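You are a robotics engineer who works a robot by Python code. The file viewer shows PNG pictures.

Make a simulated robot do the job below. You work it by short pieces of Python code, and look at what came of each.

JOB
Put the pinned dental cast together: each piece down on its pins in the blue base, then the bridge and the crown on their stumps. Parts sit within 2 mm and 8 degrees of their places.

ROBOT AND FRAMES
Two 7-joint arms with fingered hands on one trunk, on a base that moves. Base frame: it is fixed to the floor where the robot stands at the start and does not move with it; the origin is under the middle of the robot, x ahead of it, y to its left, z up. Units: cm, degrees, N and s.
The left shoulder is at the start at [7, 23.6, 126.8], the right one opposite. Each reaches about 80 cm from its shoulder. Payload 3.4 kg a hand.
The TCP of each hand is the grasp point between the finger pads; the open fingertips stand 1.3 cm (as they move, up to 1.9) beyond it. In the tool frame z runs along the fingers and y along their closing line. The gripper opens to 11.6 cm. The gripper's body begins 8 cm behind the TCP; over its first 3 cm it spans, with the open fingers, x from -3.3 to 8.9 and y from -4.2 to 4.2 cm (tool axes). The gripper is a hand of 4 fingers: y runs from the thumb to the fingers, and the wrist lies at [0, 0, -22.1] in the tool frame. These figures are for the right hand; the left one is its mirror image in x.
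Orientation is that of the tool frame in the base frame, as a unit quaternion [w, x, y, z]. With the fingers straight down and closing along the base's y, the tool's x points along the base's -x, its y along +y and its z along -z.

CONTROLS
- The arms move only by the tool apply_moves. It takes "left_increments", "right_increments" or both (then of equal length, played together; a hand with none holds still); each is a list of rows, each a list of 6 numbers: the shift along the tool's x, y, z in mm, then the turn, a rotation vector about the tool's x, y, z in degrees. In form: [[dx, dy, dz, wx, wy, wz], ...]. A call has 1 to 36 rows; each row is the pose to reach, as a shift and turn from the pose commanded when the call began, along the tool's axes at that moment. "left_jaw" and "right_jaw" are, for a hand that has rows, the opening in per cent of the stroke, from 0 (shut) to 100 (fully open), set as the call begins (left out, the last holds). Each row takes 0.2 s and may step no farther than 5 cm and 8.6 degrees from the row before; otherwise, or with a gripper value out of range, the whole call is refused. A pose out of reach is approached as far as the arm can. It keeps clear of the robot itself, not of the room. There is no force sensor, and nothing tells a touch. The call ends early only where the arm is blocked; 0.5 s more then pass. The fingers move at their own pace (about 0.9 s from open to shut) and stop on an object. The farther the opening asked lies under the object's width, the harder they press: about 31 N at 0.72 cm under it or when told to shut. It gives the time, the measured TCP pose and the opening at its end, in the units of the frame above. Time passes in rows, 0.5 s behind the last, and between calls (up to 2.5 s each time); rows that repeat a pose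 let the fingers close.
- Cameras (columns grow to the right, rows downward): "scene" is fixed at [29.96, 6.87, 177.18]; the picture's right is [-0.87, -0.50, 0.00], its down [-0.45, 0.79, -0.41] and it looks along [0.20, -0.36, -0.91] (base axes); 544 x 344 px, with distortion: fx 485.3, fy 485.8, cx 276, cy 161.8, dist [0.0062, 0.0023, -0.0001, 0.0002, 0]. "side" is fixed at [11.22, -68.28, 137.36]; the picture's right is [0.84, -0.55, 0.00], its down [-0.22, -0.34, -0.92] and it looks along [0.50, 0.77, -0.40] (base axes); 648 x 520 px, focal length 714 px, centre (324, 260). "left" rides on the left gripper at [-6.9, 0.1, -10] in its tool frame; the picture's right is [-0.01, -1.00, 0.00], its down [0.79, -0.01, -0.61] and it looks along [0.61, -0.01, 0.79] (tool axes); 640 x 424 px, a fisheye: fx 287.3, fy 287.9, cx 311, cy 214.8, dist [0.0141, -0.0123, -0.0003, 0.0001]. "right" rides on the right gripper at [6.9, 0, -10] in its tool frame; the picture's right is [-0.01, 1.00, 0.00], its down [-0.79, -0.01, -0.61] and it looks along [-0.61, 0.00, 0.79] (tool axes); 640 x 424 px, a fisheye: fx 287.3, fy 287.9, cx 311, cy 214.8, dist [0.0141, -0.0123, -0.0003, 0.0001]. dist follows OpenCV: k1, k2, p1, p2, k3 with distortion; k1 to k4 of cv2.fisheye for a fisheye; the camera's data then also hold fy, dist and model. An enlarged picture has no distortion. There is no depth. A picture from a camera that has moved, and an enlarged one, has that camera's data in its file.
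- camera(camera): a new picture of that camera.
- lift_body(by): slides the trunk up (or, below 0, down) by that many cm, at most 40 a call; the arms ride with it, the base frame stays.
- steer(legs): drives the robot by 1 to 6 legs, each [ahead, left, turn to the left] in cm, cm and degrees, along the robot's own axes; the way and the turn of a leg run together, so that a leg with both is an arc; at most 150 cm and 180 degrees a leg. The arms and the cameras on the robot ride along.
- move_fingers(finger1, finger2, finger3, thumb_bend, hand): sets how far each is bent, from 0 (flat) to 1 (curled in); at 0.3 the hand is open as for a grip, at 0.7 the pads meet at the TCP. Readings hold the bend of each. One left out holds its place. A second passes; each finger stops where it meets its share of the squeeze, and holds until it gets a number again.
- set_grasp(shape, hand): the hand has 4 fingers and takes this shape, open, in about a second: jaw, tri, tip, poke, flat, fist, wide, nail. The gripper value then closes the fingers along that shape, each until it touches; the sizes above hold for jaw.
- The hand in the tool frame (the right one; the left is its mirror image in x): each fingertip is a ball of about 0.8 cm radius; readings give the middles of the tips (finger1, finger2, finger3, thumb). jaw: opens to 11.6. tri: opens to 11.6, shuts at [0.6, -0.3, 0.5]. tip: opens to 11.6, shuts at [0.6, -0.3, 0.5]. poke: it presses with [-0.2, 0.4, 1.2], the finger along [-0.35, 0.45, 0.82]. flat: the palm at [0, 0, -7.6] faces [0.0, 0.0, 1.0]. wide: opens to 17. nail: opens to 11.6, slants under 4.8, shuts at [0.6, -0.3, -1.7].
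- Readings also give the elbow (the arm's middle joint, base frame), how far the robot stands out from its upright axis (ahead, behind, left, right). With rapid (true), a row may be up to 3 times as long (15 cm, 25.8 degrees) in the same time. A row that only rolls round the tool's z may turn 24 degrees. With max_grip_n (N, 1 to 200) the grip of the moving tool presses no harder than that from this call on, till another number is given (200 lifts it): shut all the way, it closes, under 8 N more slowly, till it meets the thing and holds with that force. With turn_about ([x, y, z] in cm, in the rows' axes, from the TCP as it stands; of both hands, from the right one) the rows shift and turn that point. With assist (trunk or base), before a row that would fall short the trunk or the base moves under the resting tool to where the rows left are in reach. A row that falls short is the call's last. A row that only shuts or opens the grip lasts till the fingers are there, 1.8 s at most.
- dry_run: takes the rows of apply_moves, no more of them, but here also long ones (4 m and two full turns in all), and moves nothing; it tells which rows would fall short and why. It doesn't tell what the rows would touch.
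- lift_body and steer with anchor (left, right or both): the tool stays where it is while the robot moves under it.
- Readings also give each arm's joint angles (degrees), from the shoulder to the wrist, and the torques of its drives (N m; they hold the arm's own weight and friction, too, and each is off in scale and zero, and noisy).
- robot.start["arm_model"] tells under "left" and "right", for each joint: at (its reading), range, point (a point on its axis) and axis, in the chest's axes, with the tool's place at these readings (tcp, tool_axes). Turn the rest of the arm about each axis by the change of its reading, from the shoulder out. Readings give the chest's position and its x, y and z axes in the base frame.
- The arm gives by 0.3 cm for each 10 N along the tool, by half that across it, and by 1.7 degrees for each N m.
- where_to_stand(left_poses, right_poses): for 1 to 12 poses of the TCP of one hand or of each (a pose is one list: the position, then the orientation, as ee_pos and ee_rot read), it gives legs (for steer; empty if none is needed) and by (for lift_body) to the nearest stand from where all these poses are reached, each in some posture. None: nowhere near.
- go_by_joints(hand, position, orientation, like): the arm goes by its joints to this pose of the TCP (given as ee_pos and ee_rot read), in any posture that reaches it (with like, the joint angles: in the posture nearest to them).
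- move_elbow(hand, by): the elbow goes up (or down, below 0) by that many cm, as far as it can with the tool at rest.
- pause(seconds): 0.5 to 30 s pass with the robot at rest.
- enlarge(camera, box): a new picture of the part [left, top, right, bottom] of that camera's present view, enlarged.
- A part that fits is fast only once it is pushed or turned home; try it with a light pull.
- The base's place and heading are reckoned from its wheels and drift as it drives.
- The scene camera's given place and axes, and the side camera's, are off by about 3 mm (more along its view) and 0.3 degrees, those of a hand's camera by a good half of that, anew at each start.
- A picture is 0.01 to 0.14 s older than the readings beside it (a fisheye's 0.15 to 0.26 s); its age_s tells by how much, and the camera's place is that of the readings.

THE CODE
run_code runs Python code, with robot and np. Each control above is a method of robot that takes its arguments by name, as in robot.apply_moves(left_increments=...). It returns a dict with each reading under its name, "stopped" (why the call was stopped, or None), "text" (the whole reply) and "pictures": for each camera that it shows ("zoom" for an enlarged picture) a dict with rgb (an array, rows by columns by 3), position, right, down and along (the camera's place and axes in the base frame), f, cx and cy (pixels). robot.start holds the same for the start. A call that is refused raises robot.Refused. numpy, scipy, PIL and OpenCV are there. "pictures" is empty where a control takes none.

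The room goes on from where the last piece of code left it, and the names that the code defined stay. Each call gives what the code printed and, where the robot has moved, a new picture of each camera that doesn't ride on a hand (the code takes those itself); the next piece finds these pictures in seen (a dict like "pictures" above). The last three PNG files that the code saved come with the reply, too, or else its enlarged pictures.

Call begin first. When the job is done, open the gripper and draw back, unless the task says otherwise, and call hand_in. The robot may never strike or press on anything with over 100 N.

Request:
begin()

```text
The code runs in /workdir/runs/start0.
time: 0.0
left_ee_pos: [45.72, 9.71, 123.18]
left_ee_rot: [0.0, 0.0, 1.0, 0.0]
left_grip_width: 11.59
left_shape: jaw
left_bend: [0.3, 0.3, 0.3, 0.3]
left_fingertips: [[-1.92, 6.58, 0.46], [1.89, 6.62, 0.5], [1.83, -6.6, 0.54], [-1.9, -6.59, 0.46]]
left_joint angles: [113.1, 29.8, -86.5, 90.1, -69.4, 104.4, -26.4]
left_joint torques: [7.55, 0.81, 3.84, -1.34, 0.03, 0.01, 0.04]
left_elbow: [30.27, 34.52, 136.79]
right_ee_pos: [34.61, -32.59, 121.55]
right_ee_rot: [0.0, 0.0, 1.0, 0.0]
right_grip_width: 11.6
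right_shape: jaw
right_bend: [0.3, 0.3, 0.3, 0.3]
right_fingertips: [[1.91, 6.64, 0.47], [-1.91, 6.64, 0.56], [-1.93, -6.49, 0.47], [1.88, -6.66, 0.54]]
right_joint angles: [10.8, 126.4, 7.5, 121.5, -49.5, 86.6, 119.2]
right_joint torques: [4.66, 6.32, 3.77, -3.3, -0.01, 0.0, -0.04]
right_elbow: [6.73, -45.22, 143.72]
trunk travel left (down, up): [-77.5, 16.5]
robot x, y, heading: [0.08, -0.18, -0.1]
stands out: [55.3, 26.3, 41.1, 53.2]
chest position: [0.25, 0.03, 126.79]
chest axes: [[1.0, 0.0, -0.0022], [0.0, 1.0, 0.0008], [0.0022, -0.0008, 1.0]]
at 0 s; pictures: scene, side
```

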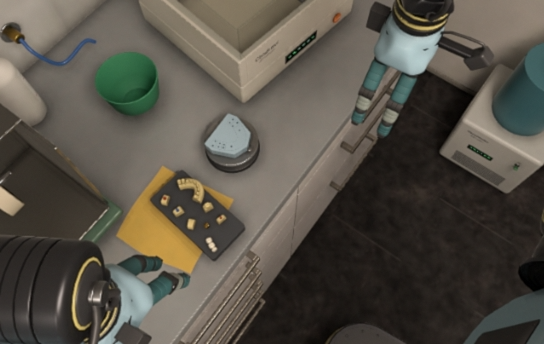

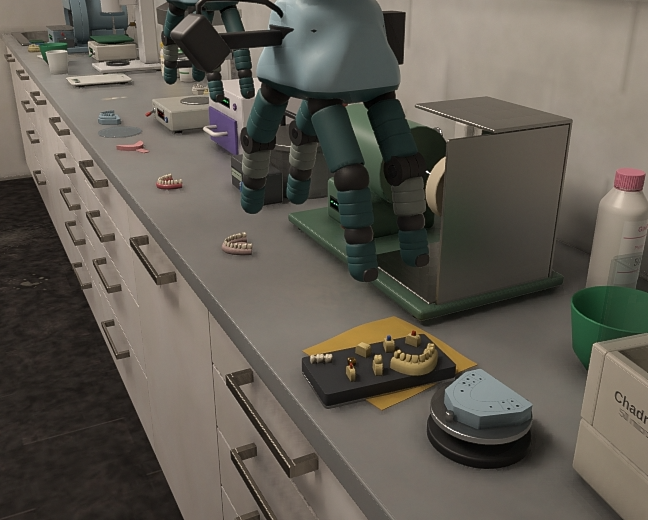

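```python
import numpy as np, cv2, json
from PIL import Image
print({k:v for k,v in robot.start.items() if k not in('pictures','text')})
r1=robot.enlarge(camera='scene',box=[140,160,260,270])
r2=robot.enlarge(camera='scene',box=[190,105,275,180])
r3=robot.enlarge(camera='side',box=[290,315,470,420])
for r in (r1,r2,r3):
    p=r['pictures']['zoom']; print({k:v for k,v in p.items() if k!='rgb'},p['rgb'].shape)
```

```text
{'stopped': None, 'time': 0.0, 'left_ee_pos': [45.72, 9.71, 123.18], 'left_ee_rot': [0.0, 0.0, 1.0, 0.0], 'left_grip_width': 11.59, 'left_shape': 'jaw', 'left_bend': [0.3, 0.3, 0.3, 0.3], 'left_fingertips': [[-1.92, 6.58, 0.46], [1.89, 6.62, 0.5], [1.83, -6.6, 0.54], [-1.9, -6.59, 0.46]], 'left_joint angles': [113.1, 29.8, -86.5, 90.1, -69.4, 104.4, -26.4], 'left_joint torques': [7.55, 0.81, 3.84, -1.34, 0.03, 0.01, 0.04], 'left_elbow': [30.27, 34.52, 136.79], 'right_ee_pos': [34.61, -32.59, 121.55], 'right_ee_rot': [0.0, 0.0, 1.0, 0.0], 'right_grip_width': 11.6, 'right_shape': 'jaw', 'right_bend': [0.3, 0.3, 0.3, 0.3], 'right_fingertips': [[1.91, 6.64, 0.47], [-1.91, 6.64, 0.56], [-1.93, -6.49, 0.47], [1.88, -6.66, 0.54]], 'right_joint angles': [10.8, 126.4, 7.5, 121.5, -49.5, 86.6, 119.2], 'right_joint torques': [4.66, 6.32, 3.77, -3.3, -0.01, 0.0, -0.04], 'right_elbow': [6.73, -45.22, 143.72], 'trunk travel left (down, up)': [-77.5, 16.5], 'robot x, y, heading': [0.08, -0.18, -0.1], 'stands out': [55.3, 26.3, 41.1, 53.2], 'chest position': [0.25, 0.03, 126.79], 'chest axes': [[1.0, 0.0, -0.0022], [0.0, 1.0, 0.0008], [0.0022, -0.0008, 1.0]], 'arm_model': {'left': {'at': [113.14, 29.78, -86.53, 90.14, -69.42, 104.39, -26.36], 'range': [[-66.0, 170.0], [-23.0, 147.0], [-147.0, 147.0], [2.0, 144.0], [-164.0, 164.0], [-115.0, 115.0], [-172.0, 172.0]], 'point':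 [[6.72, 17.02, 0.01], [6.72, 23.71, 0.01], [13.26, 27.78, 2.82], [29.77, 34.81, 10.1], [36.23, 27.81, 13.52], [45.09, 9.9, 18.7], [45.11, 9.9, 13.2]], 'axis': [[0.0, -1.0, 0.0008], [-0.395, 0.0007, 0.9187], [-0.7974, -0.4969, -0.3425], [0.4219, -0.0532, -0.9051], [-0.4295, 0.8674, -0.2512], [0.8958, 0.4444, 0.003], [-0.0039, 0.0011, 1.0]], 'slides': [False, False, False, False, False, False, False], 'tcp': [45.18, 9.88, -3.44], 'tool_axes': [[-1.0, -0.0005, -0.0039], [-0.0005, 1.0, -0.0011], [0.0039, -0.0011, -1.0]]}, 'right': {'at': [10.8, 126.42, 7.55, 121.54, -49.52, 86.59, 119.2], 'range': [[-66.0, 170.0], [-23.0, 147.0], [-147.0, 147.0], [2.0, 144.0], [-164.0, 164.0], [-115.0, 115.0], [-172.0, 172.0]], 'point': [[6.72, -16.82, 0.04], [6.72, -23.51, 0.04], [5.8, -30.11, 4.83], [6.38, -45.28, 16.84], [15.99, -42.4, 18.15], [33.98, -32.34, 16.98], [34.0, -32.34, 11.48]], 'axis': [[0.0, -1.0, 0.0008], [-0.9819, -0.0001, -0.1895], [-0.1125, -0.8043, 0.5835], [-0.2801, 0.5891, 0.7579], [0.8713, 0.4874, -0.0568], [-0.4883, 0.8727, -0.0023], [0.0035, -0.0007, -1.0]], 'slides': [False, False, False, False, False, False, False], 'tcp': [34.05, -32.35, -5.16], 'tool_axes': [[-1.0, -0.0005, -0.0035], [-0.0005, 1.0, -0.0007], [0.0035, -0.0007, -1.0]]}}}
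{'position': array([ 29.96,   6.87, 177.18]), 'right': array([-0.8671, -0.4981,  0.    ]), 'down': array([-0.4539,  0.7902, -0.4117]), 'along': array([ 0.205 , -0.357 , -0.9113]), 'f': 1526.4, 'cx': 510.9, 'cy': 5.5, 'age_s': 0.085} (346, 544, 3)
{'position': array([ 29.96,   6.87, 177.18]), 'right': array([-0.8671, -0.4981,  0.    ]), 'down': array([-0.4539,  0.7902, -0.4117]), 'along': array([ 0.205 , -0.357 , -0.9113]), 'f': 2238.5, 'cx': 472.5, 'cy': 261.6, 'age_s': 0.085} (346, 544, 3)
{'position': array([ 11.22, -68.28, 137.36]), 'right': array([ 0.838 , -0.5456,  0.    ]), 'down': array([-0.2189, -0.3361, -0.916 ]), 'along': array([ 0.4998,  0.7676, -0.4011]), 'f': 2571.6, 'cx': 122.4, 'cy': -127.0, 'age_s': 0.058} (520, 648, 3)
at 0 s; pictures: 002_zoom.png, 003_zoom.png, 004_zoom.png
```

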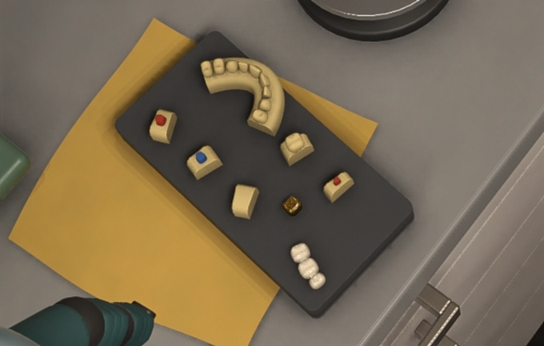

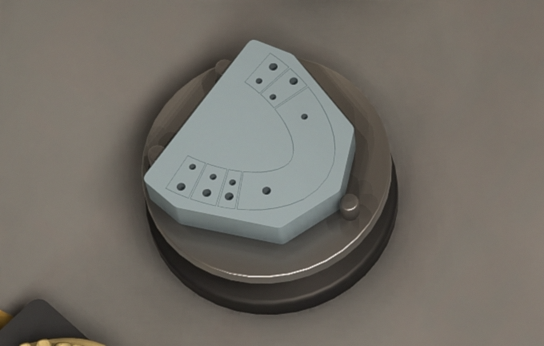

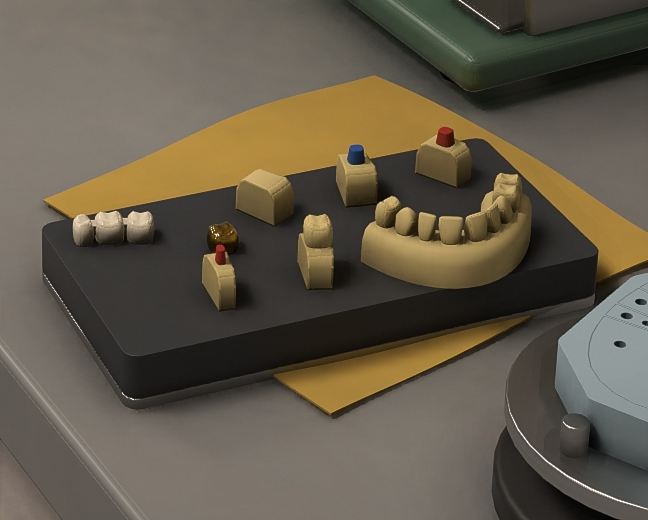

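```python
import os,pickle
P={}
def zoom(cam,box,name=None,save=True):
    r=robot.enlarge(camera=cam,box=box); p=r['pictures']['zoom']
    if name: P[name]=p
    return p
def show(img,name,s=1):
    if isinstance(img,dict): img=img['rgb']
    if s!=1: img=cv2.resize(img,None,fx=s,fy=s,interpolation=cv2.INTER_CUBIC)
    Image.fromarray(img).save(name+'.png')
a=zoom('side',[425,360,545,456],'side_base')
b=zoom('side',[345,320,453,406],'side_tray1')
c=zoom('side',[295,325,403,411],'side_tray2')
show(a,'a',2);show(b,'b',2);show(c,'c',2)
for k,p in P.items(): print(k,{k:v for k,v in p.items() if k!='rgb'})
print(os.getcwd(),os.listdir('.'))
```

```text
side_base {'position': array([ 11.22, -68.28, 137.36]), 'right': array([ 0.838 , -0.5456,  0.    ]), 'down': array([-0.2189, -0.3361, -0.916 ]), 'along': array([ 0.4998,  0.7676, -0.4011]), 'f': 3857.5, 'cx': -545.4, 'cy': -539.2, 'age_s': 0.058}
side_tray1 {'position': array([ 11.22, -68.28, 137.36]), 'right': array([ 0.838 , -0.5456,  0.    ]), 'down': array([-0.2189, -0.3361, -0.916 ]), 'along': array([ 0.4998,  0.7676, -0.4011]), 'f': 4286.1, 'cx': -126.0, 'cy': -358.0, 'age_s': 0.058}
side_tray2 {'position': array([ 11.22, -68.28, 137.36]), 'right': array([ 0.838 , -0.5456,  0.    ]), 'down': array([-0.2189, -0.3361, -0.916 ]), 'along': array([ 0.4998,  0.7676, -0.4011]), 'f': 4286.1, 'cx': 174.0, 'cy': -388.0, 'age_s': 0.058}
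/workdir/runs/start0 ['now.json', '.link', '.new', 'a.png', '.mark', 'c.png', '.shown', 'printed.txt', 'pics', 'b.png']
at 0 s; pictures: a.png, b.png, c.png
```

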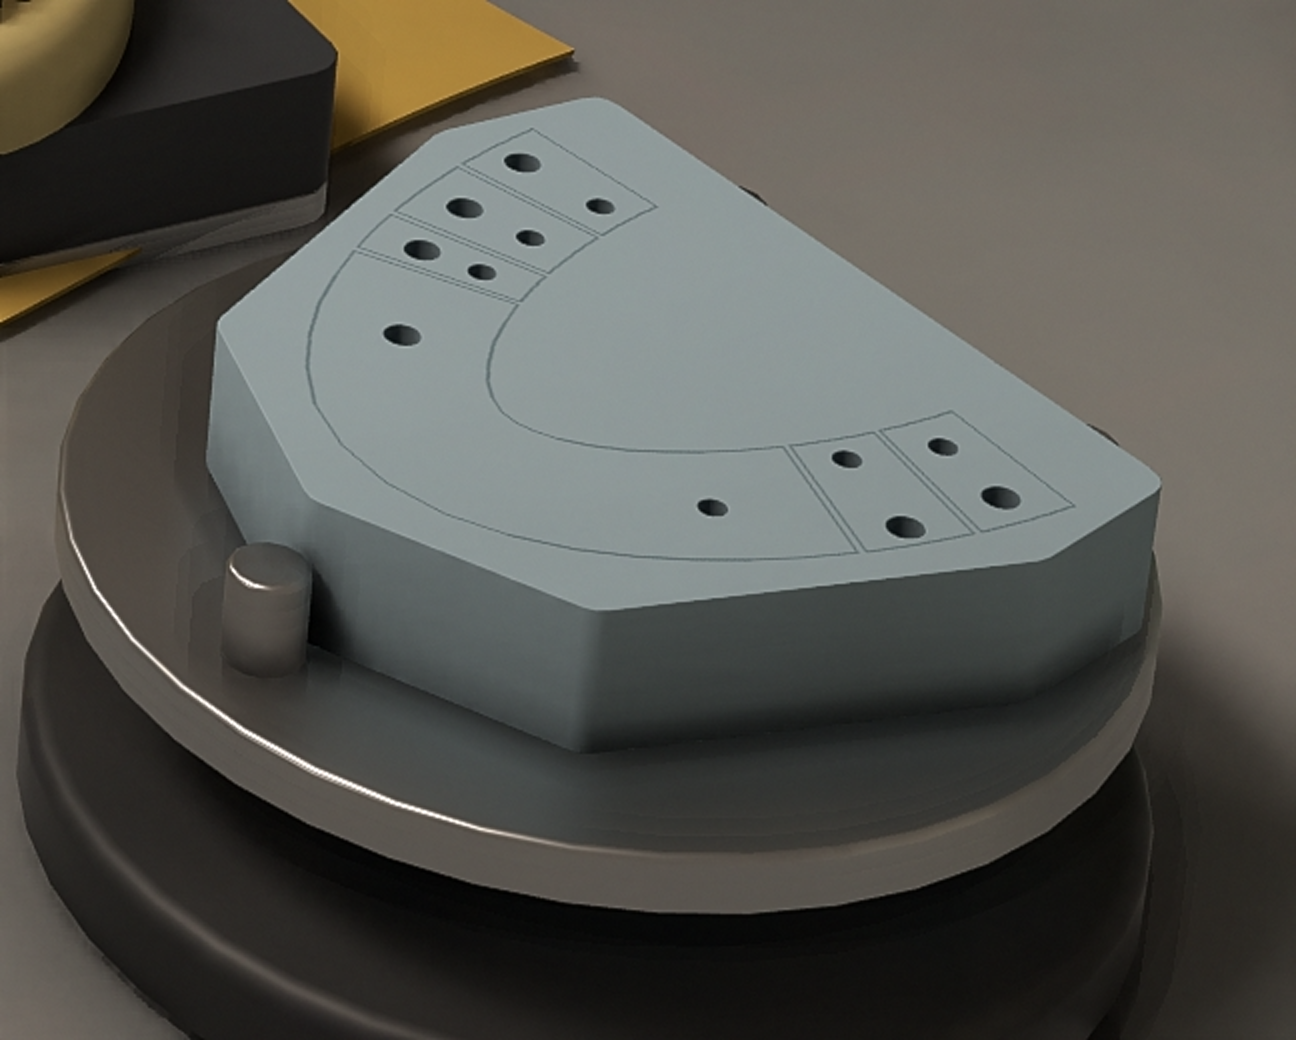

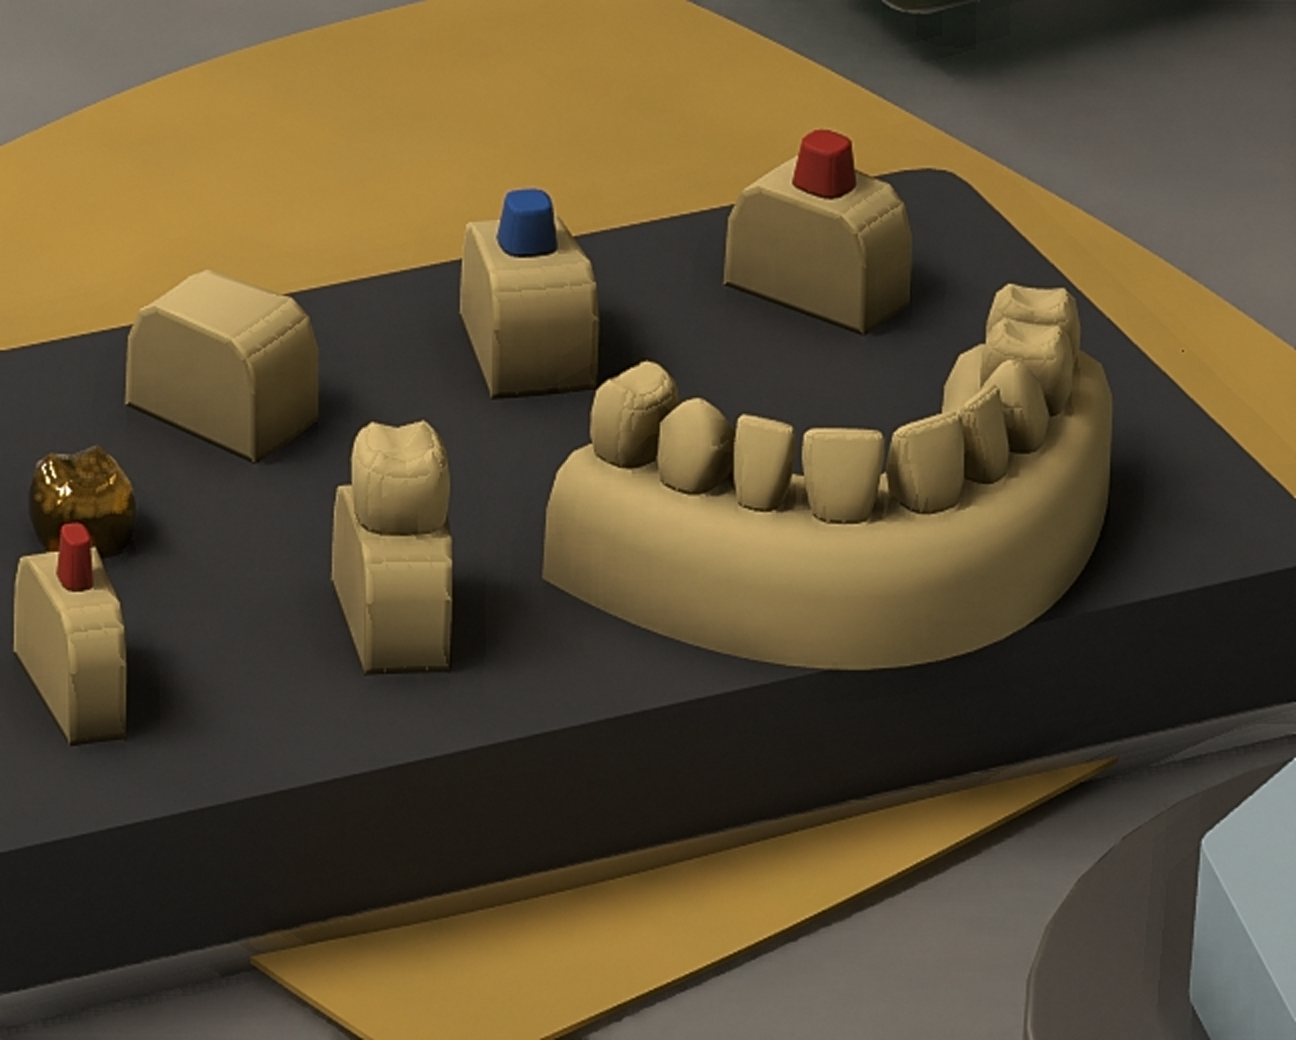

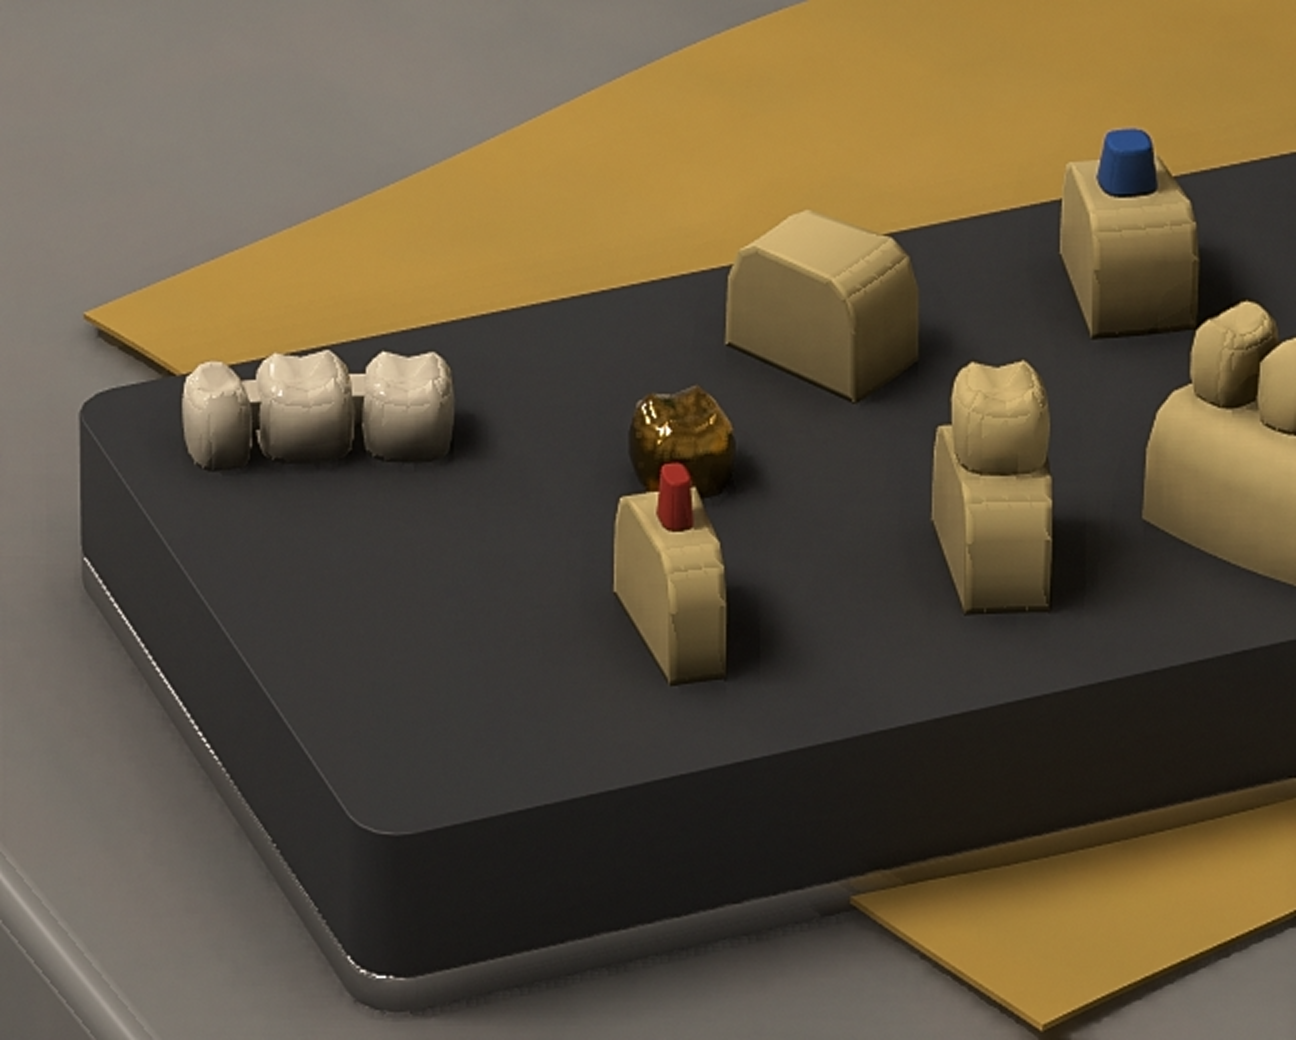

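```python
a=zoom('scene',[184,112,275,170],'sc_base')
b=zoom('scene',[152,168,243,226],'sc_tray1')
c=zoom('scene',[152,200,243,258],'sc_tray2')
show(a,'a',2.5);show(b,'b',2.5);show(c,'c',2.5)
for k,p in P.items(): print(k,{k:v for k,v in p.items() if k!='rgb'},p['rgb'].shape)
```

```text
side_base {'position': array([ 11.22, -68.28, 137.36]), 'right': array([ 0.838 , -0.5456,  0.    ]), 'down': array([-0.2189, -0.3361, -0.916 ]), 'along': array([ 0.4998,  0.7676, -0.4011]), 'f': 3857.5, 'cx': -545.4, 'cy': -539.2, 'age_s': 0.058} (520, 648, 3)
side_tray1 {'position': array([ 11.22, -68.28, 137.36]), 'right': array([ 0.838 , -0.5456,  0.    ]), 'down': array([-0.2189, -0.3361, -0.916 ]), 'along': array([ 0.4998,  0.7676, -0.4011]), 'f': 4286.1, 'cx': -126.0, 'cy': -358.0, 'age_s': 0.058} (520, 648, 3)
side_tray2 {'position': array([ 11.22, -68.28, 137.36]), 'right': array([ 0.838 , -0.5456,  0.    ]), 'down': array([-0.2189, -0.3361, -0.916 ]), 'along': array([ 0.4998,  0.7676, -0.4011]), 'f': 4286.1, 'cx': 174.0, 'cy': -388.0, 'age_s': 0.058} (520, 648, 3)
sc_base {'position': array([ 29.96,   6.87, 177.18]), 'right': array([-0.8671, -0.4981,  0.    ]), 'down': array([-0.4539,  0.7902, -0.4117]), 'along': array([ 0.205 , -0.357 , -0.9113]), 'f': 2895.9, 'cx': 549.5, 'cy': 296.8, 'age_s': 0.085} (346, 544, 3)
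sc_tray1 {'position': array([ 29.96,   6.87, 177.18]), 'right': array([-0.8671, -0.4981,  0.    ]), 'down': array([-0.4539,  0.7902, -0.4117]), 'along': array([ 0.205 , -0.357 , -0.9113]), 'f': 2895.9, 'cx': 740.3, 'cy': -37.1, 'age_s': 0.085} (346, 544, 3)
sc_tray2 {'position': array([ 29.96,   6.87, 177.18]), 'right': array([-0.8671, -0.4981,  0.    ]), 'down': array([-0.4539,  0.7902, -0.4117]), 'along': array([ 0.205 , -0.357 , -0.9113]), 'f': 2895.9, 'cx': 740.3, 'cy': -227.9, 'age_s': 0.085} (346, 544, 3)
at 0 s; pictures: a.png, b.png, c.png
```

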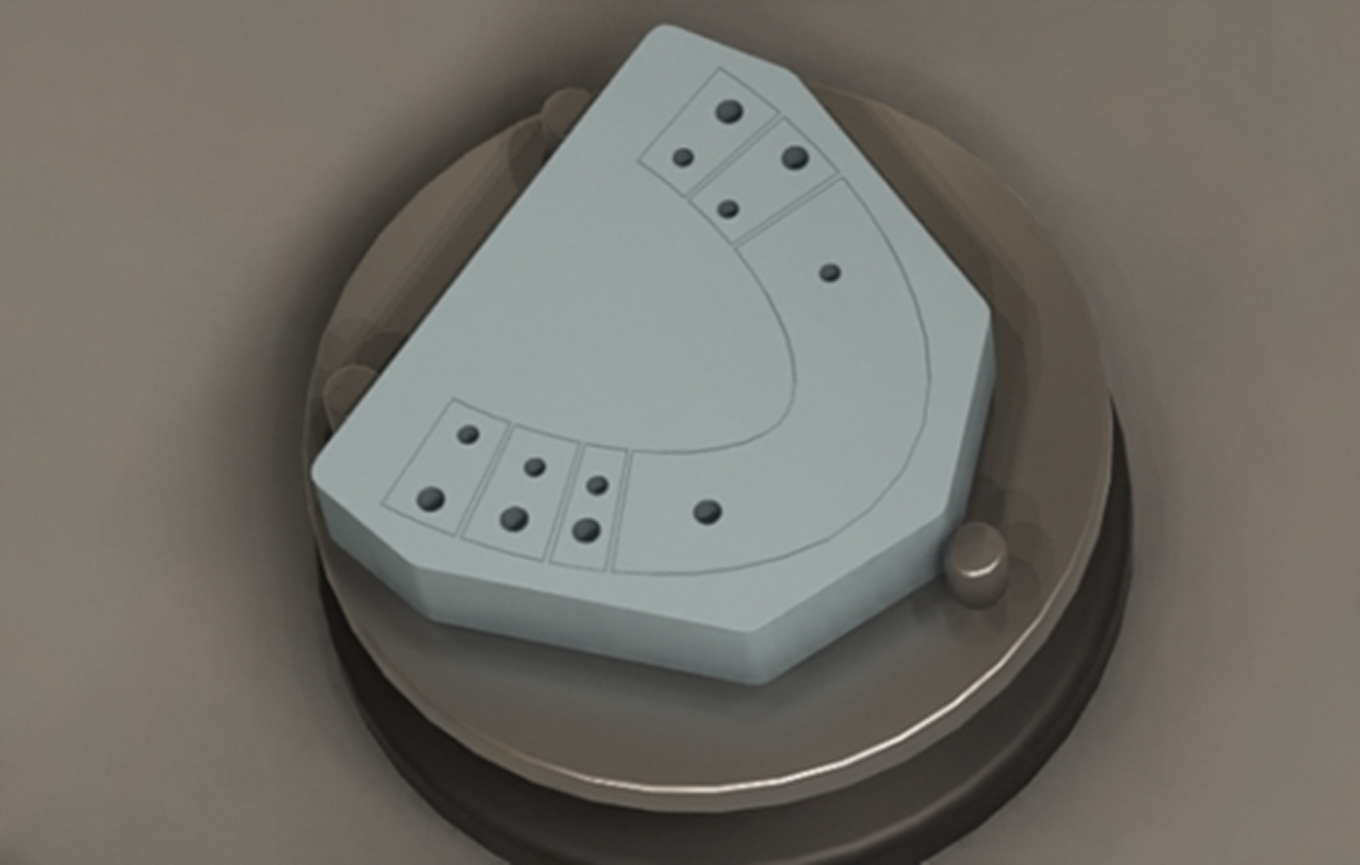

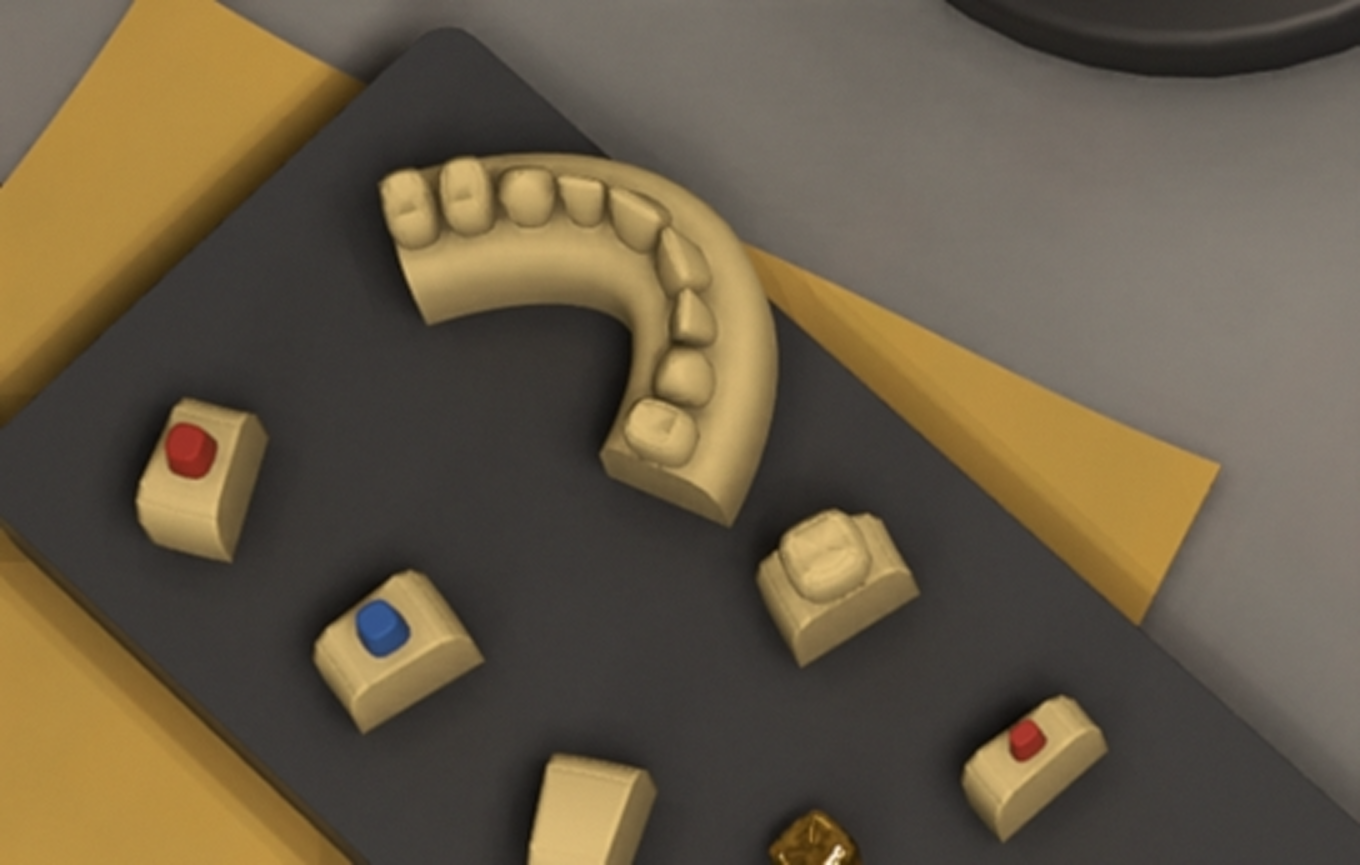

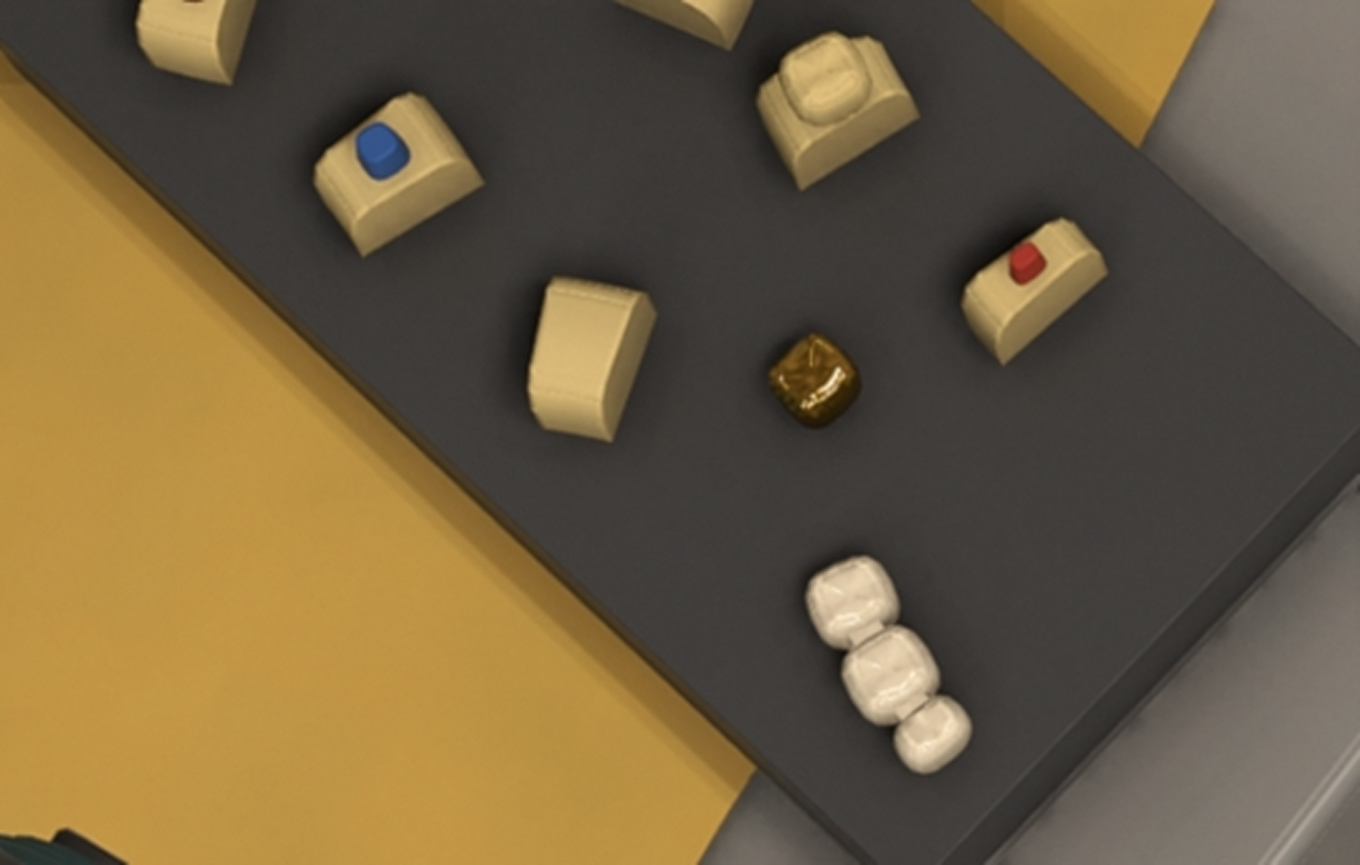

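```python
from scipy.spatial.transform import Rotation as Rot
from scipy.optimize import least_squares
from scipy import ndimage as ndi
np.set_printoptions(precision=3,suppress=True,linewidth=160)
def ray(p,uv):
    d=p['along']+p['right']*(uv[0]-p['cx'])/p['f']+p['down']*(uv[1]-p['cy'])/p['f']
    return np.array(p['position'],float),d/np.linalg.norm(d)
def proj(p,X):
    d=np.asarray(X,float)-p['position']; z=d@p['along']
    return np.stack([p['cx']+p['f']*(d@p['right'])/z,p['cy']+p['f']*(d@p['down'])/z],-1)
def tri(obs):
    A=np.zeros((3,3));b=np.zeros(3);rs=[ray(p,uv) for p,uv in obs]
    for o,d in rs:
        M=np.eye(3)-np.outer(d,d);A+=M;b+=M@o
    X=np.linalg.solve(A,b)
    return X,[round(float(np.linalg.norm(np.cross(X-o,d))),3) for o,d in rs]
def onz(p,uv,z):
    o,d=ray(p,uv);return o+d*(z-o[2])/d[2]
def un(uv,s): return (np.array(uv,float)+.5)/s-.5
def holec(p,uv,r=14):
    g=p['rgb'].astype(float).mean(2);u,v=int(round(uv[0])),int(round(uv[1]))
    w=g[v-r:v+r+1,u-r:u+r+1];bg=np.median(np.r_[w[0],w[-1],w[:,0],w[:,-1]])
    m=w<bg*0.78; l,n=ndi.label(m); k=l[r,r] or np.argmax(np.bincount(l[l>0])); m=ndi.binary_fill_holes(l==k)
    yy,xx=np.nonzero(m);return np.array([xx.mean()+u-r,yy.mean()+v-r]),m.sum()
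HN=['L7o','L7i','L6o','L6i','L5o','L5i','Ab','As','R6o','R6i','R7o','R7i']
hs=[(522,162),(600,206),(464,208),(530,238),(421,250),(482,271),(402,335),(712,507),(905,527),(847,459),(1000,497),(942,446)]
hc=[(430,498),(468,434),(514,518),(535,466),(586,530),(597,485),(707,511),(830,272),(795,157),(728,209),(729,111),(683,157)]
H0={};HS={};HC={}
for n,a,b in zip(HN,hs,hc):
    ua,Aa=holec(P['side_base'],un(a,2));ub,Ab=holec(P['sc_base'],un(b,2.5),9)
    HS[n]=ua;HC[n]=ub
    X,e=tri([(P['side_base'],ua),(P['sc_base'],ub)]);H0[n]=X
    print(n,X,e,'dia',2*np.sqrt(Ab/np.pi)*np.linalg.norm(X-P['sc_base']['position'])/2896)
for i in range(0,12,2): print(HN[i],np.linalg.norm(H0[HN[i]]-H0[HN[i+1]]),np.degrees(np.arctan2(*(H0[HN[i]]-H0[HN[i+1]])[[1,0]])))
for n,a,b in [('redbig',('side_tray1',(826,138)),('sc_tray1',(185,441))),('blue',('side_tray1',(527,198)),('sc_tray1',(376,619))),('redsm',('side_tray1',(74,530)),('sc_tray1',(1023,733))),
  ('c_redbig',('side_tray1',(864,333)),('sc_tray1',(268,438))),('c_blue',('side_tray1',(494,398)),('sc_tray1',(485,660))),('c_blank',('side_tray1',(254,461)),('sc_tray2',(657,314))),('c_tooth',('side_tray1',(365,672)),('sc_tray2',(920,116))),('c_redsm',('side_tray1',(70,744)),('sc_tray2',(1108,271))),('c_arch',('side_tray1',(543,577)),('sc_tray1',(732,526))),
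  ('crown',('side_tray2',(680,405)),('sc_tray2',(813,370))),('bridge',('side_tray2',(305,368)),('sc_tray2',(888,668)))]:
    print(n,*tri([(P[a[0]],un(a[1],2)),(P[b[0]],un(b[1],2.5))]))
```

```text
L7o [ 60.385 -22.218  95.232] [0.012, 0.012] dia 0.3461653434732885
L7i [ 60.467 -23.22   95.239] [0.013, 0.013] dia 0.2720115016259464
L6o [ 59.322 -22.508  95.233] [0.008, 0.008] dia 0.3525541110492346
L6i [ 59.487 -23.255  95.239] [0.01, 0.01] dia 0.26871807950562104
L5o [ 58.453 -22.829  95.237] [0.008, 0.008] dia 0.34640218271002865
L5i [ 58.669 -23.434  95.241] [0.007, 0.007] dia 0.27521948883202485
Ab [ 57.269 -23.807  95.238] [0.005, 0.005] dia 0.3499175575557551
As [ 57.717 -27.47   95.247] [0.002, 0.002] dia 0.26150678833700836
R6o [ 58.977 -28.673  95.259] [0.008, 0.008] dia 0.34123934581113946
R6i [ 59.33  -27.606  95.253] [0.011, 0.011] dia 0.27050313709101276
R7o [ 60.076 -28.823  95.255] [0.012, 0.012] dia 0.3446794838393133
R7i [ 60.233 -27.957  95.253] [0.013, 0.013] dia 0.2717069694775679
L7o 1.0048287296414695 94.72067939503802
L6o 0.7643313086051748 102.522812553345
L5o 0.6427389190619659 109.59310973491367
Ab 3.6902799315796546 96.97752201275861
R6o 1.1235203278691144 -108.33388996889515
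R7o 0.8802288729898075 -100.25927228573744
redbig [62.81  -9.429 93.829] [0.007, 0.007]
blue [59.483 -8.707 93.813] [0.01, 0.01]
redsm [ 51.935 -11.398  93.83 ] [0.012, 0.012]
c_redbig [ 62.664 -10.341  92.003] [0.004, 0.004]
c_blue [58.672 -9.285 92.004] [0.009, 0.009]
c_blank [55.899 -8.942 92.008] [0.012, 0.012]
c_tooth [ 54.487 -12.681  92.039] [0.012, 0.012]
c_redsm [ 51.399 -12.147  92.037] [0.01, 0.01]
c_arch [ 56.989 -12.255  92.024] [0.007, 0.007]
crown [53.618 -9.139 92.828] [0.006, 0.006]
bridge [50.868 -6.527 92.82 ] [0.04, 0.04]
at 0 s; pictures: none, as the robot has not moved
```

```python
ST=dict(robot.start)
def upd(r):
    global ST
    ST=r
    if r.get('stopped'): print('STOPPED',r['stopped'])
    return r
def jaw(v,hand='right',n=1,**kw):
    return upd(robot.apply_moves(**{hand+'_increments':[[0]*6]*n,hand+'_jaw':v},**kw))
r=upd(robot.set_grasp(shape='tip',hand='right'));print(r['text'])
for v in (50,30,20,10,0):
    r=jaw(v);print(v,r['right_grip_width'],r['right_fingertips'],r['right_bend'],list(r['pictures']))
    if v==20:
        a=zoom('side',[200,60,480,300]);show(a,'a',1.5)
        b=robot.camera(camera='right')['pictures']['right'];show(b,'b',1.5); print({k:v for k,v in b.items() if k!='rgb'})
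r=upd(robot.set_grasp(shape='nail',hand='right'))
for v in (50,40,30,20,10,0):
    r=jaw(v);print(v,r['right_grip_width'],r['right_fingertips'],r['right_bend'])
    if v==20:
        a=zoom('side',[200,60,480,300]);show(a,'c',1.5)
```

```text
time: 0.9
left_ee_pos: [45.75, 9.72, 123.19]
left_ee_rot: [-0.001, 0.0, 1.0, 0.001]
left_grip_width: 11.59
left_shape: jaw
left_bend: [0.3, 0.3, 0.3, 0.3]
left_fingertips: [[-1.92, 6.58, 0.46], [1.89, 6.62, 0.5], [1.83, -6.6, 0.54], [-1.9, -6.59, 0.46]]
left_joint angles: [113.1, 29.7, -86.5, 90.0, -69.4, 104.5, -26.4]
left_joint torques: [7.78, 0.56, 3.82, -1.57, -0.01, 0.01, 0.03]
left_elbow: [30.27, 34.52, 136.79]
right_ee_pos: [34.62, -32.64, 121.59]
right_ee_rot: [0.0, 0.0, 1.0, 0.001]
right_grip_width: 11.6
right_shape: tip
right_bend: [0.3, 0.3, 0.3, 0.3]
right_fingertips: [[1.91, 6.64, 0.47], [-1.91, 6.64, 0.56], [-1.93, -6.49, 0.47], [1.88, -6.66, 0.54]]
right_joint angles: [10.8, 126.4, 7.5, 121.4, -49.5, 86.7, 119.1]
right_joint torques: [4.46, 6.33, 3.73, -3.28, -0.01, 0.0, -0.04]
right_elbow: [6.73, -45.22, 143.72]
trunk travel left (down, up): [-77.5, 16.5]
robot x, y, heading: [0.08, -0.18, -0.1]
stands out: [55.3, 26.3, 41.0, 53.2]
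chest position: [0.25, 0.03, 126.79]
chest axes: [[1.0, 0.0, -0.0022], [0.0, 1.0, 0.0008], [0.0022, -0.0008, 1.0]]
50 5.71 [[1.94, 3.52, 0.44], [-1.84, 3.58, 0.46], [-1.98, -3.62, 0.48], [1.82, -3.7, 0.52]] [0.5, 0.5, 0.5, 0.5] []
30 3.39 [[1.83, 2.54, 0.44], [-1.94, 2.46, 0.48], [-1.89, -2.47, 0.46], [1.98, -2.45, 0.45]] [0.59, 0.59, 0.59, 0.58] []
20 2.1 [[1.89, 1.61, 0.37], [-1.96, 1.64, 0.38], [-1.88, -1.59, 0.36], [1.9, -1.82, 0.4]] [0.65, 0.65, 0.65, 0.63] []
{'position': array([ 27.66, -32.5 , 131.61]), 'right': array([0.01, 1.  , 0.  ]), 'down': array([ 0.795, -0.008,  0.606]), 'along': array([ 0.606, -0.006, -0.795]), 'f': 287.3, 'cx': 311.0, 'cy': 214.8, 'fy': 287.9, 'dist': array([ 0.014, -0.012, -0.   ,  0.   ]), 'model': 'fisheye', 'age_s': 0.223}
10 1.03 [[1.98, 0.58, 0.21], [-1.89, 0.81, 0.27], [-1.89, -0.78, 0.32], [1.91, -1.0, 0.29]] [0.71, 0.71, 0.71, 0.67] []
0 0.01 [[1.85, 0.39, 0.35], [-1.92, 0.47, 0.49], [-1.84, -0.52, 0.45], [1.88, -0.43, 0.28]] [0.71, 0.72, 0.72, 0.72] []
50 5.77 [[1.89, 3.21, -0.73], [-1.9, 3.18, -0.74], [-2.0, -3.2, -0.73], [1.93, -3.48, -0.78]] [0.55, 0.55, 0.55, 0.48]
40 4.67 [[1.99, 2.77, -1.37], [-1.9, 2.74, -1.35], [-1.93, -2.67, -1.38], [1.92, -2.79, -1.4]] [0.59, 0.59, 0.59, 0.48]
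30 3.3 [[1.86, 2.45, -1.66], [-1.92, 2.35, -1.67], [-1.91, -2.32, -1.68], [1.91, -2.46, -1.74]] [0.62, 0.62, 0.62, 0.48]
20 2.25 [[1.85, 1.92, -1.87], [-1.91, 1.77, -1.82], [-1.92, -1.79, -1.84], [1.91, -1.96, -1.84]] [0.68, 0.68, 0.68, 0.48]
10 1.15 [[1.93, 1.44, -1.72], [-1.98, 1.41, -1.72], [-1.9, -1.4, -1.72], [1.92, -1.37, -1.69]] [0.72, 0.72, 0.72, 0.48]
0 0.02 [[1.9, 0.54, -1.9], [-1.94, 0.5, -1.87], [-1.87, -0.49, -1.97], [1.87, -0.5, -1.96]] [0.77, 0.77, 0.77, 0.56]
at 16 s; pictures: scene, side, a.png, b.png, c.png
```

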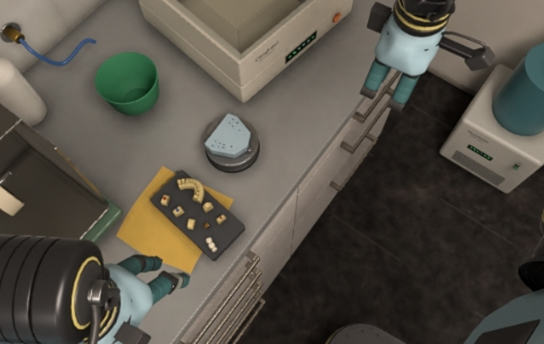

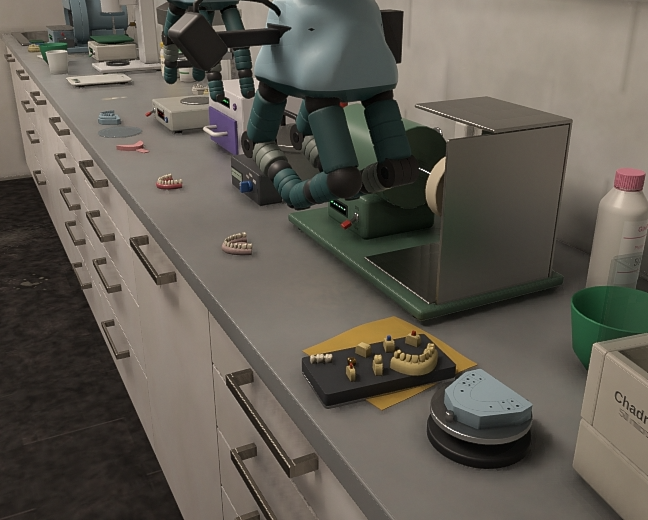

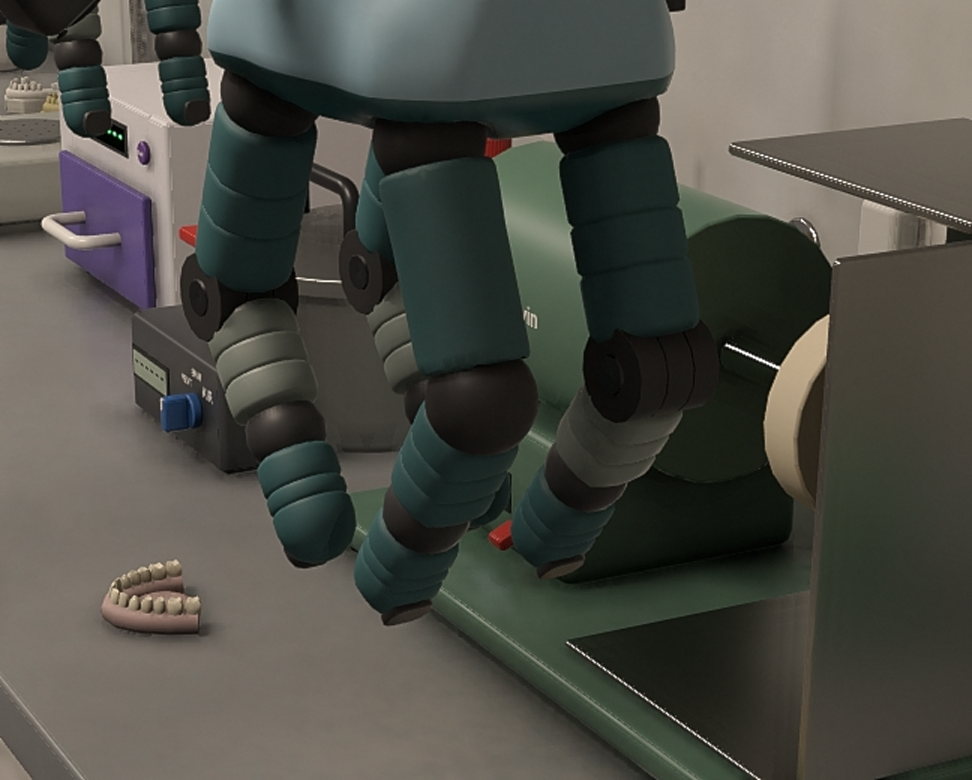

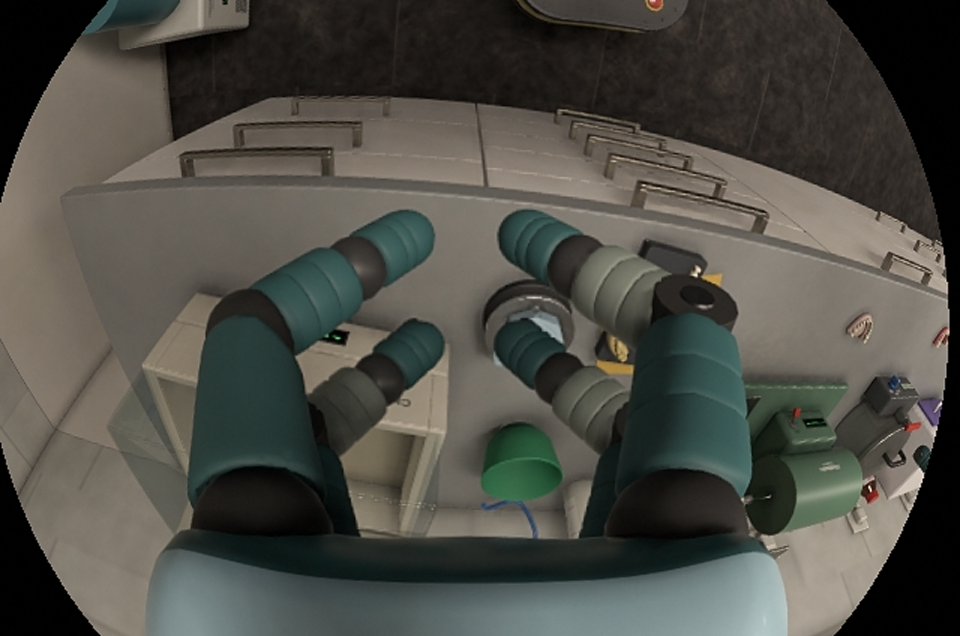

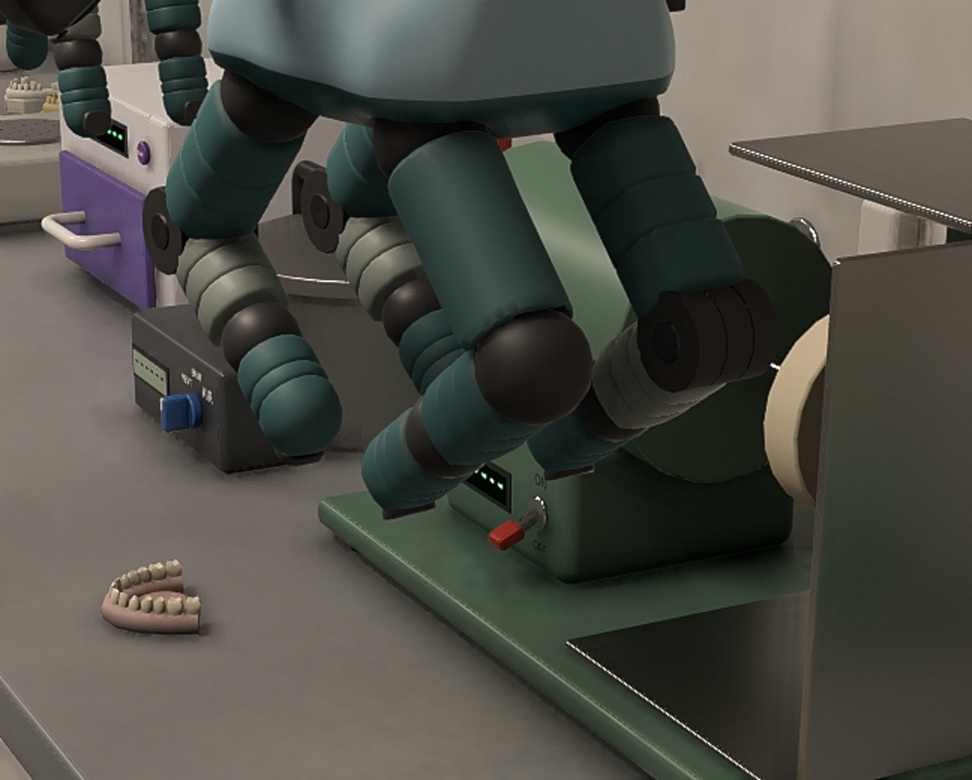

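```python
from scipy.spatial.transform import Slerp
def q2R(q): return Rot.from_quat([q[1],q[2],q[3],q[0]]).as_matrix()
def R2q(R):
    q=Rot.from_matrix(R).as_quat();return [q[3],q[0],q[1],q[2]]
def meas(hand='right'): return np.array(ST[hand+'_ee_pos'],float),q2R(ST[hand+'_ee_rot'])
CMD={h:(np.array(robot.start[h+'_ee_pos'],float),q2R(robot.start[h+'_ee_rot'])) for h in('left','right')}
R0=np.diag([-1.,1,-1])
def Rz(a): return Rot.from_euler('z',a,degrees=True).as_matrix()
def Ry(a): return Rot.from_euler('y',a,degrees=True).as_matrix()
def Rx(a): return Rot.from_euler('x',a,degrees=True).as_matrix()
def ori(yaw,tilt=0): # yaw about base z from default; tilt>0: fingers lean to the -x tool side's direction, camera side goes down
    return Rz(yaw)@Ry(-tilt)@R0
def mkrows(p0,Ra,p1,Rb,step=3.0,ang=6.0,piv=None,n=None):
    piv=np.zeros(3) if piv is None else np.asarray(piv,float)
    rv=Rot.from_matrix(Ra.T@Rb).as_rotvec()
    a=p0+Ra@piv;b=p1+Rb@piv
    if n is None: n=int(max(1,np.ceil(np.linalg.norm(b-a)/step),np.ceil(np.degrees(np.linalg.norm(rv))/ang)))
    out=[]
    for i in range(1,n+1):
        s=i/n;Ri=Ra@Rot.from_rotvec(rv*s).as_matrix();pi=a+(b-a)*s-Ri@piv
        out.append((pi,Ri))
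    return out
def rel(poses,p0,Ra): return [list(map(float,np.r_[Ra.T@(p-p0)*10,np.degrees(Rot.from_matrix(Ra.T@R).as_rotvec())])) for p,R in poses]
def play(poses,hand='right',**kw):
    for i in range(0,len(poses),36):
        ch=poses[i:i+36];p0,Ra=CMD[hand]
        r=upd(robot.apply_moves(**{hand+'_increments':rel(ch,p0,Ra)},**kw))
        CMD[hand]=ch[-1]
        pm,Rm=meas(hand);e=pm-ch[-1][0];ea=np.degrees(Rot.from_matrix(Rm@ch[-1][1].T).as_rotvec())
        if r.get('stopped') or np.linalg.norm(e)>0.6:
            print('!! off',e,ea,r['text'][:400]);CMD[hand]=(pm,Rm);raise RuntimeError('move fell short')
    return e,ea
def goto(p,R=None,hand='right',step=3.0,ang=6.0,piv=None,hold=0,v=True,**kw):
    p0,Ra=CMD[hand];R=Ra if R is None else R
    ps=mkrows(p0,Ra,np.array(p,float),R,step,ang,piv);ps+= [ps[-1]]*hold
    e,ea=play(ps,hand,**kw)
    if v: print(hand,'at',meas(hand)[0],'err',e,ea,'q',ST[hand+'_joint angles'])
def dry(p,R,hand='right'):
    p0,Ra=CMD[hand]
    return robot.dry_run(**{hand+'_increments':rel([(np.array(p,float),R)],p0,Ra)})['text']
def cam(c): return robot.camera(camera=c)['pictures'][c]
print(ori(0,30))
r=upd(robot.set_grasp(shape='jaw',hand='right'))
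print(dry([60,-14,108],ori(0,0)))
goto([45,-20,118],ori(0,0))
goto([60,-12,108],ori(0,0))
b=cam('right');show(b,'b',2)
```

```text
[[-0.866  0.     0.5  ]
 [ 0.     1.     0.   ]
 [-0.5    0.    -0.866]]
right hand would fall short: row 1 (row 1: joint 1, 2 at its end (1 is at the shoulder); short by 7.5 cm and 0.0 degrees; another posture of the arm reaches the last pose; with assist the robot looks for a place from which the rows are in reach)
right fingertips at the last pose, as now bent (base frame): [[57.9, -7.9, 107.4], [61.7, -7.8, 107.4], [61.7, -19.8, 107.4], [57.9, -20.2, 107.5]]
right at [ 44.82 -19.82 118.05] err [-0.18  0.18  0.05] [0.115 0.    0.   ] q [-36.4, 139.5, 47.6, 104.1, -53.3, 80.5, 135.4]
!! off [-7.78 -3.86  4.9 ] [0. 0. 0.] time: 20.8
left_ee_pos: [45.72, 9.86, 123.2]
left_ee_rot: [0.0, 0.0, 1.0, 0.0]
left_grip_width: 11.59
left_shape: jaw
left_bend: [0.3, 0.3, 0.3, 0.3]
left_fingertips: [[-1.92, 6.58, 0.46], [1.89, 6.62, 0.5], [1.83, -6.6, 0.54], [-1.9, -6.59, 0.46]]
left_joint angles: [113.2, 29.9, -86.5, 90.5, -69.3, 104.4, -26.1]
left_joint torques: [7.21, 0.43, 3.73, -1.56, -0.02, 0.01, 0.01]
left_elbow: [29.88,
Traceback (most recent call last):
  File "code6", line 47, in <module>
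    goto([60,-12,108],ori(0,0))
    ~~~~^^^^^^^^^^^^^^^^^^^^^^^
  File "code6", line 37, in goto
    e,ea=play(ps,hand,**kw)
         ~~~~^^^^^^^^^^^^^^
  File "code6", line 32, in play
    print('!! off',e,ea,r['text'][:400]);CMD[hand]=(pm,Rm);raise RuntimeError('move fell short')
                                                           ^^^^^^^^^^^^^^^^^^^^^^^^^^^^^^^^^^^^^
RuntimeError: move fell short
at 21 s; pictures: scene, side
```

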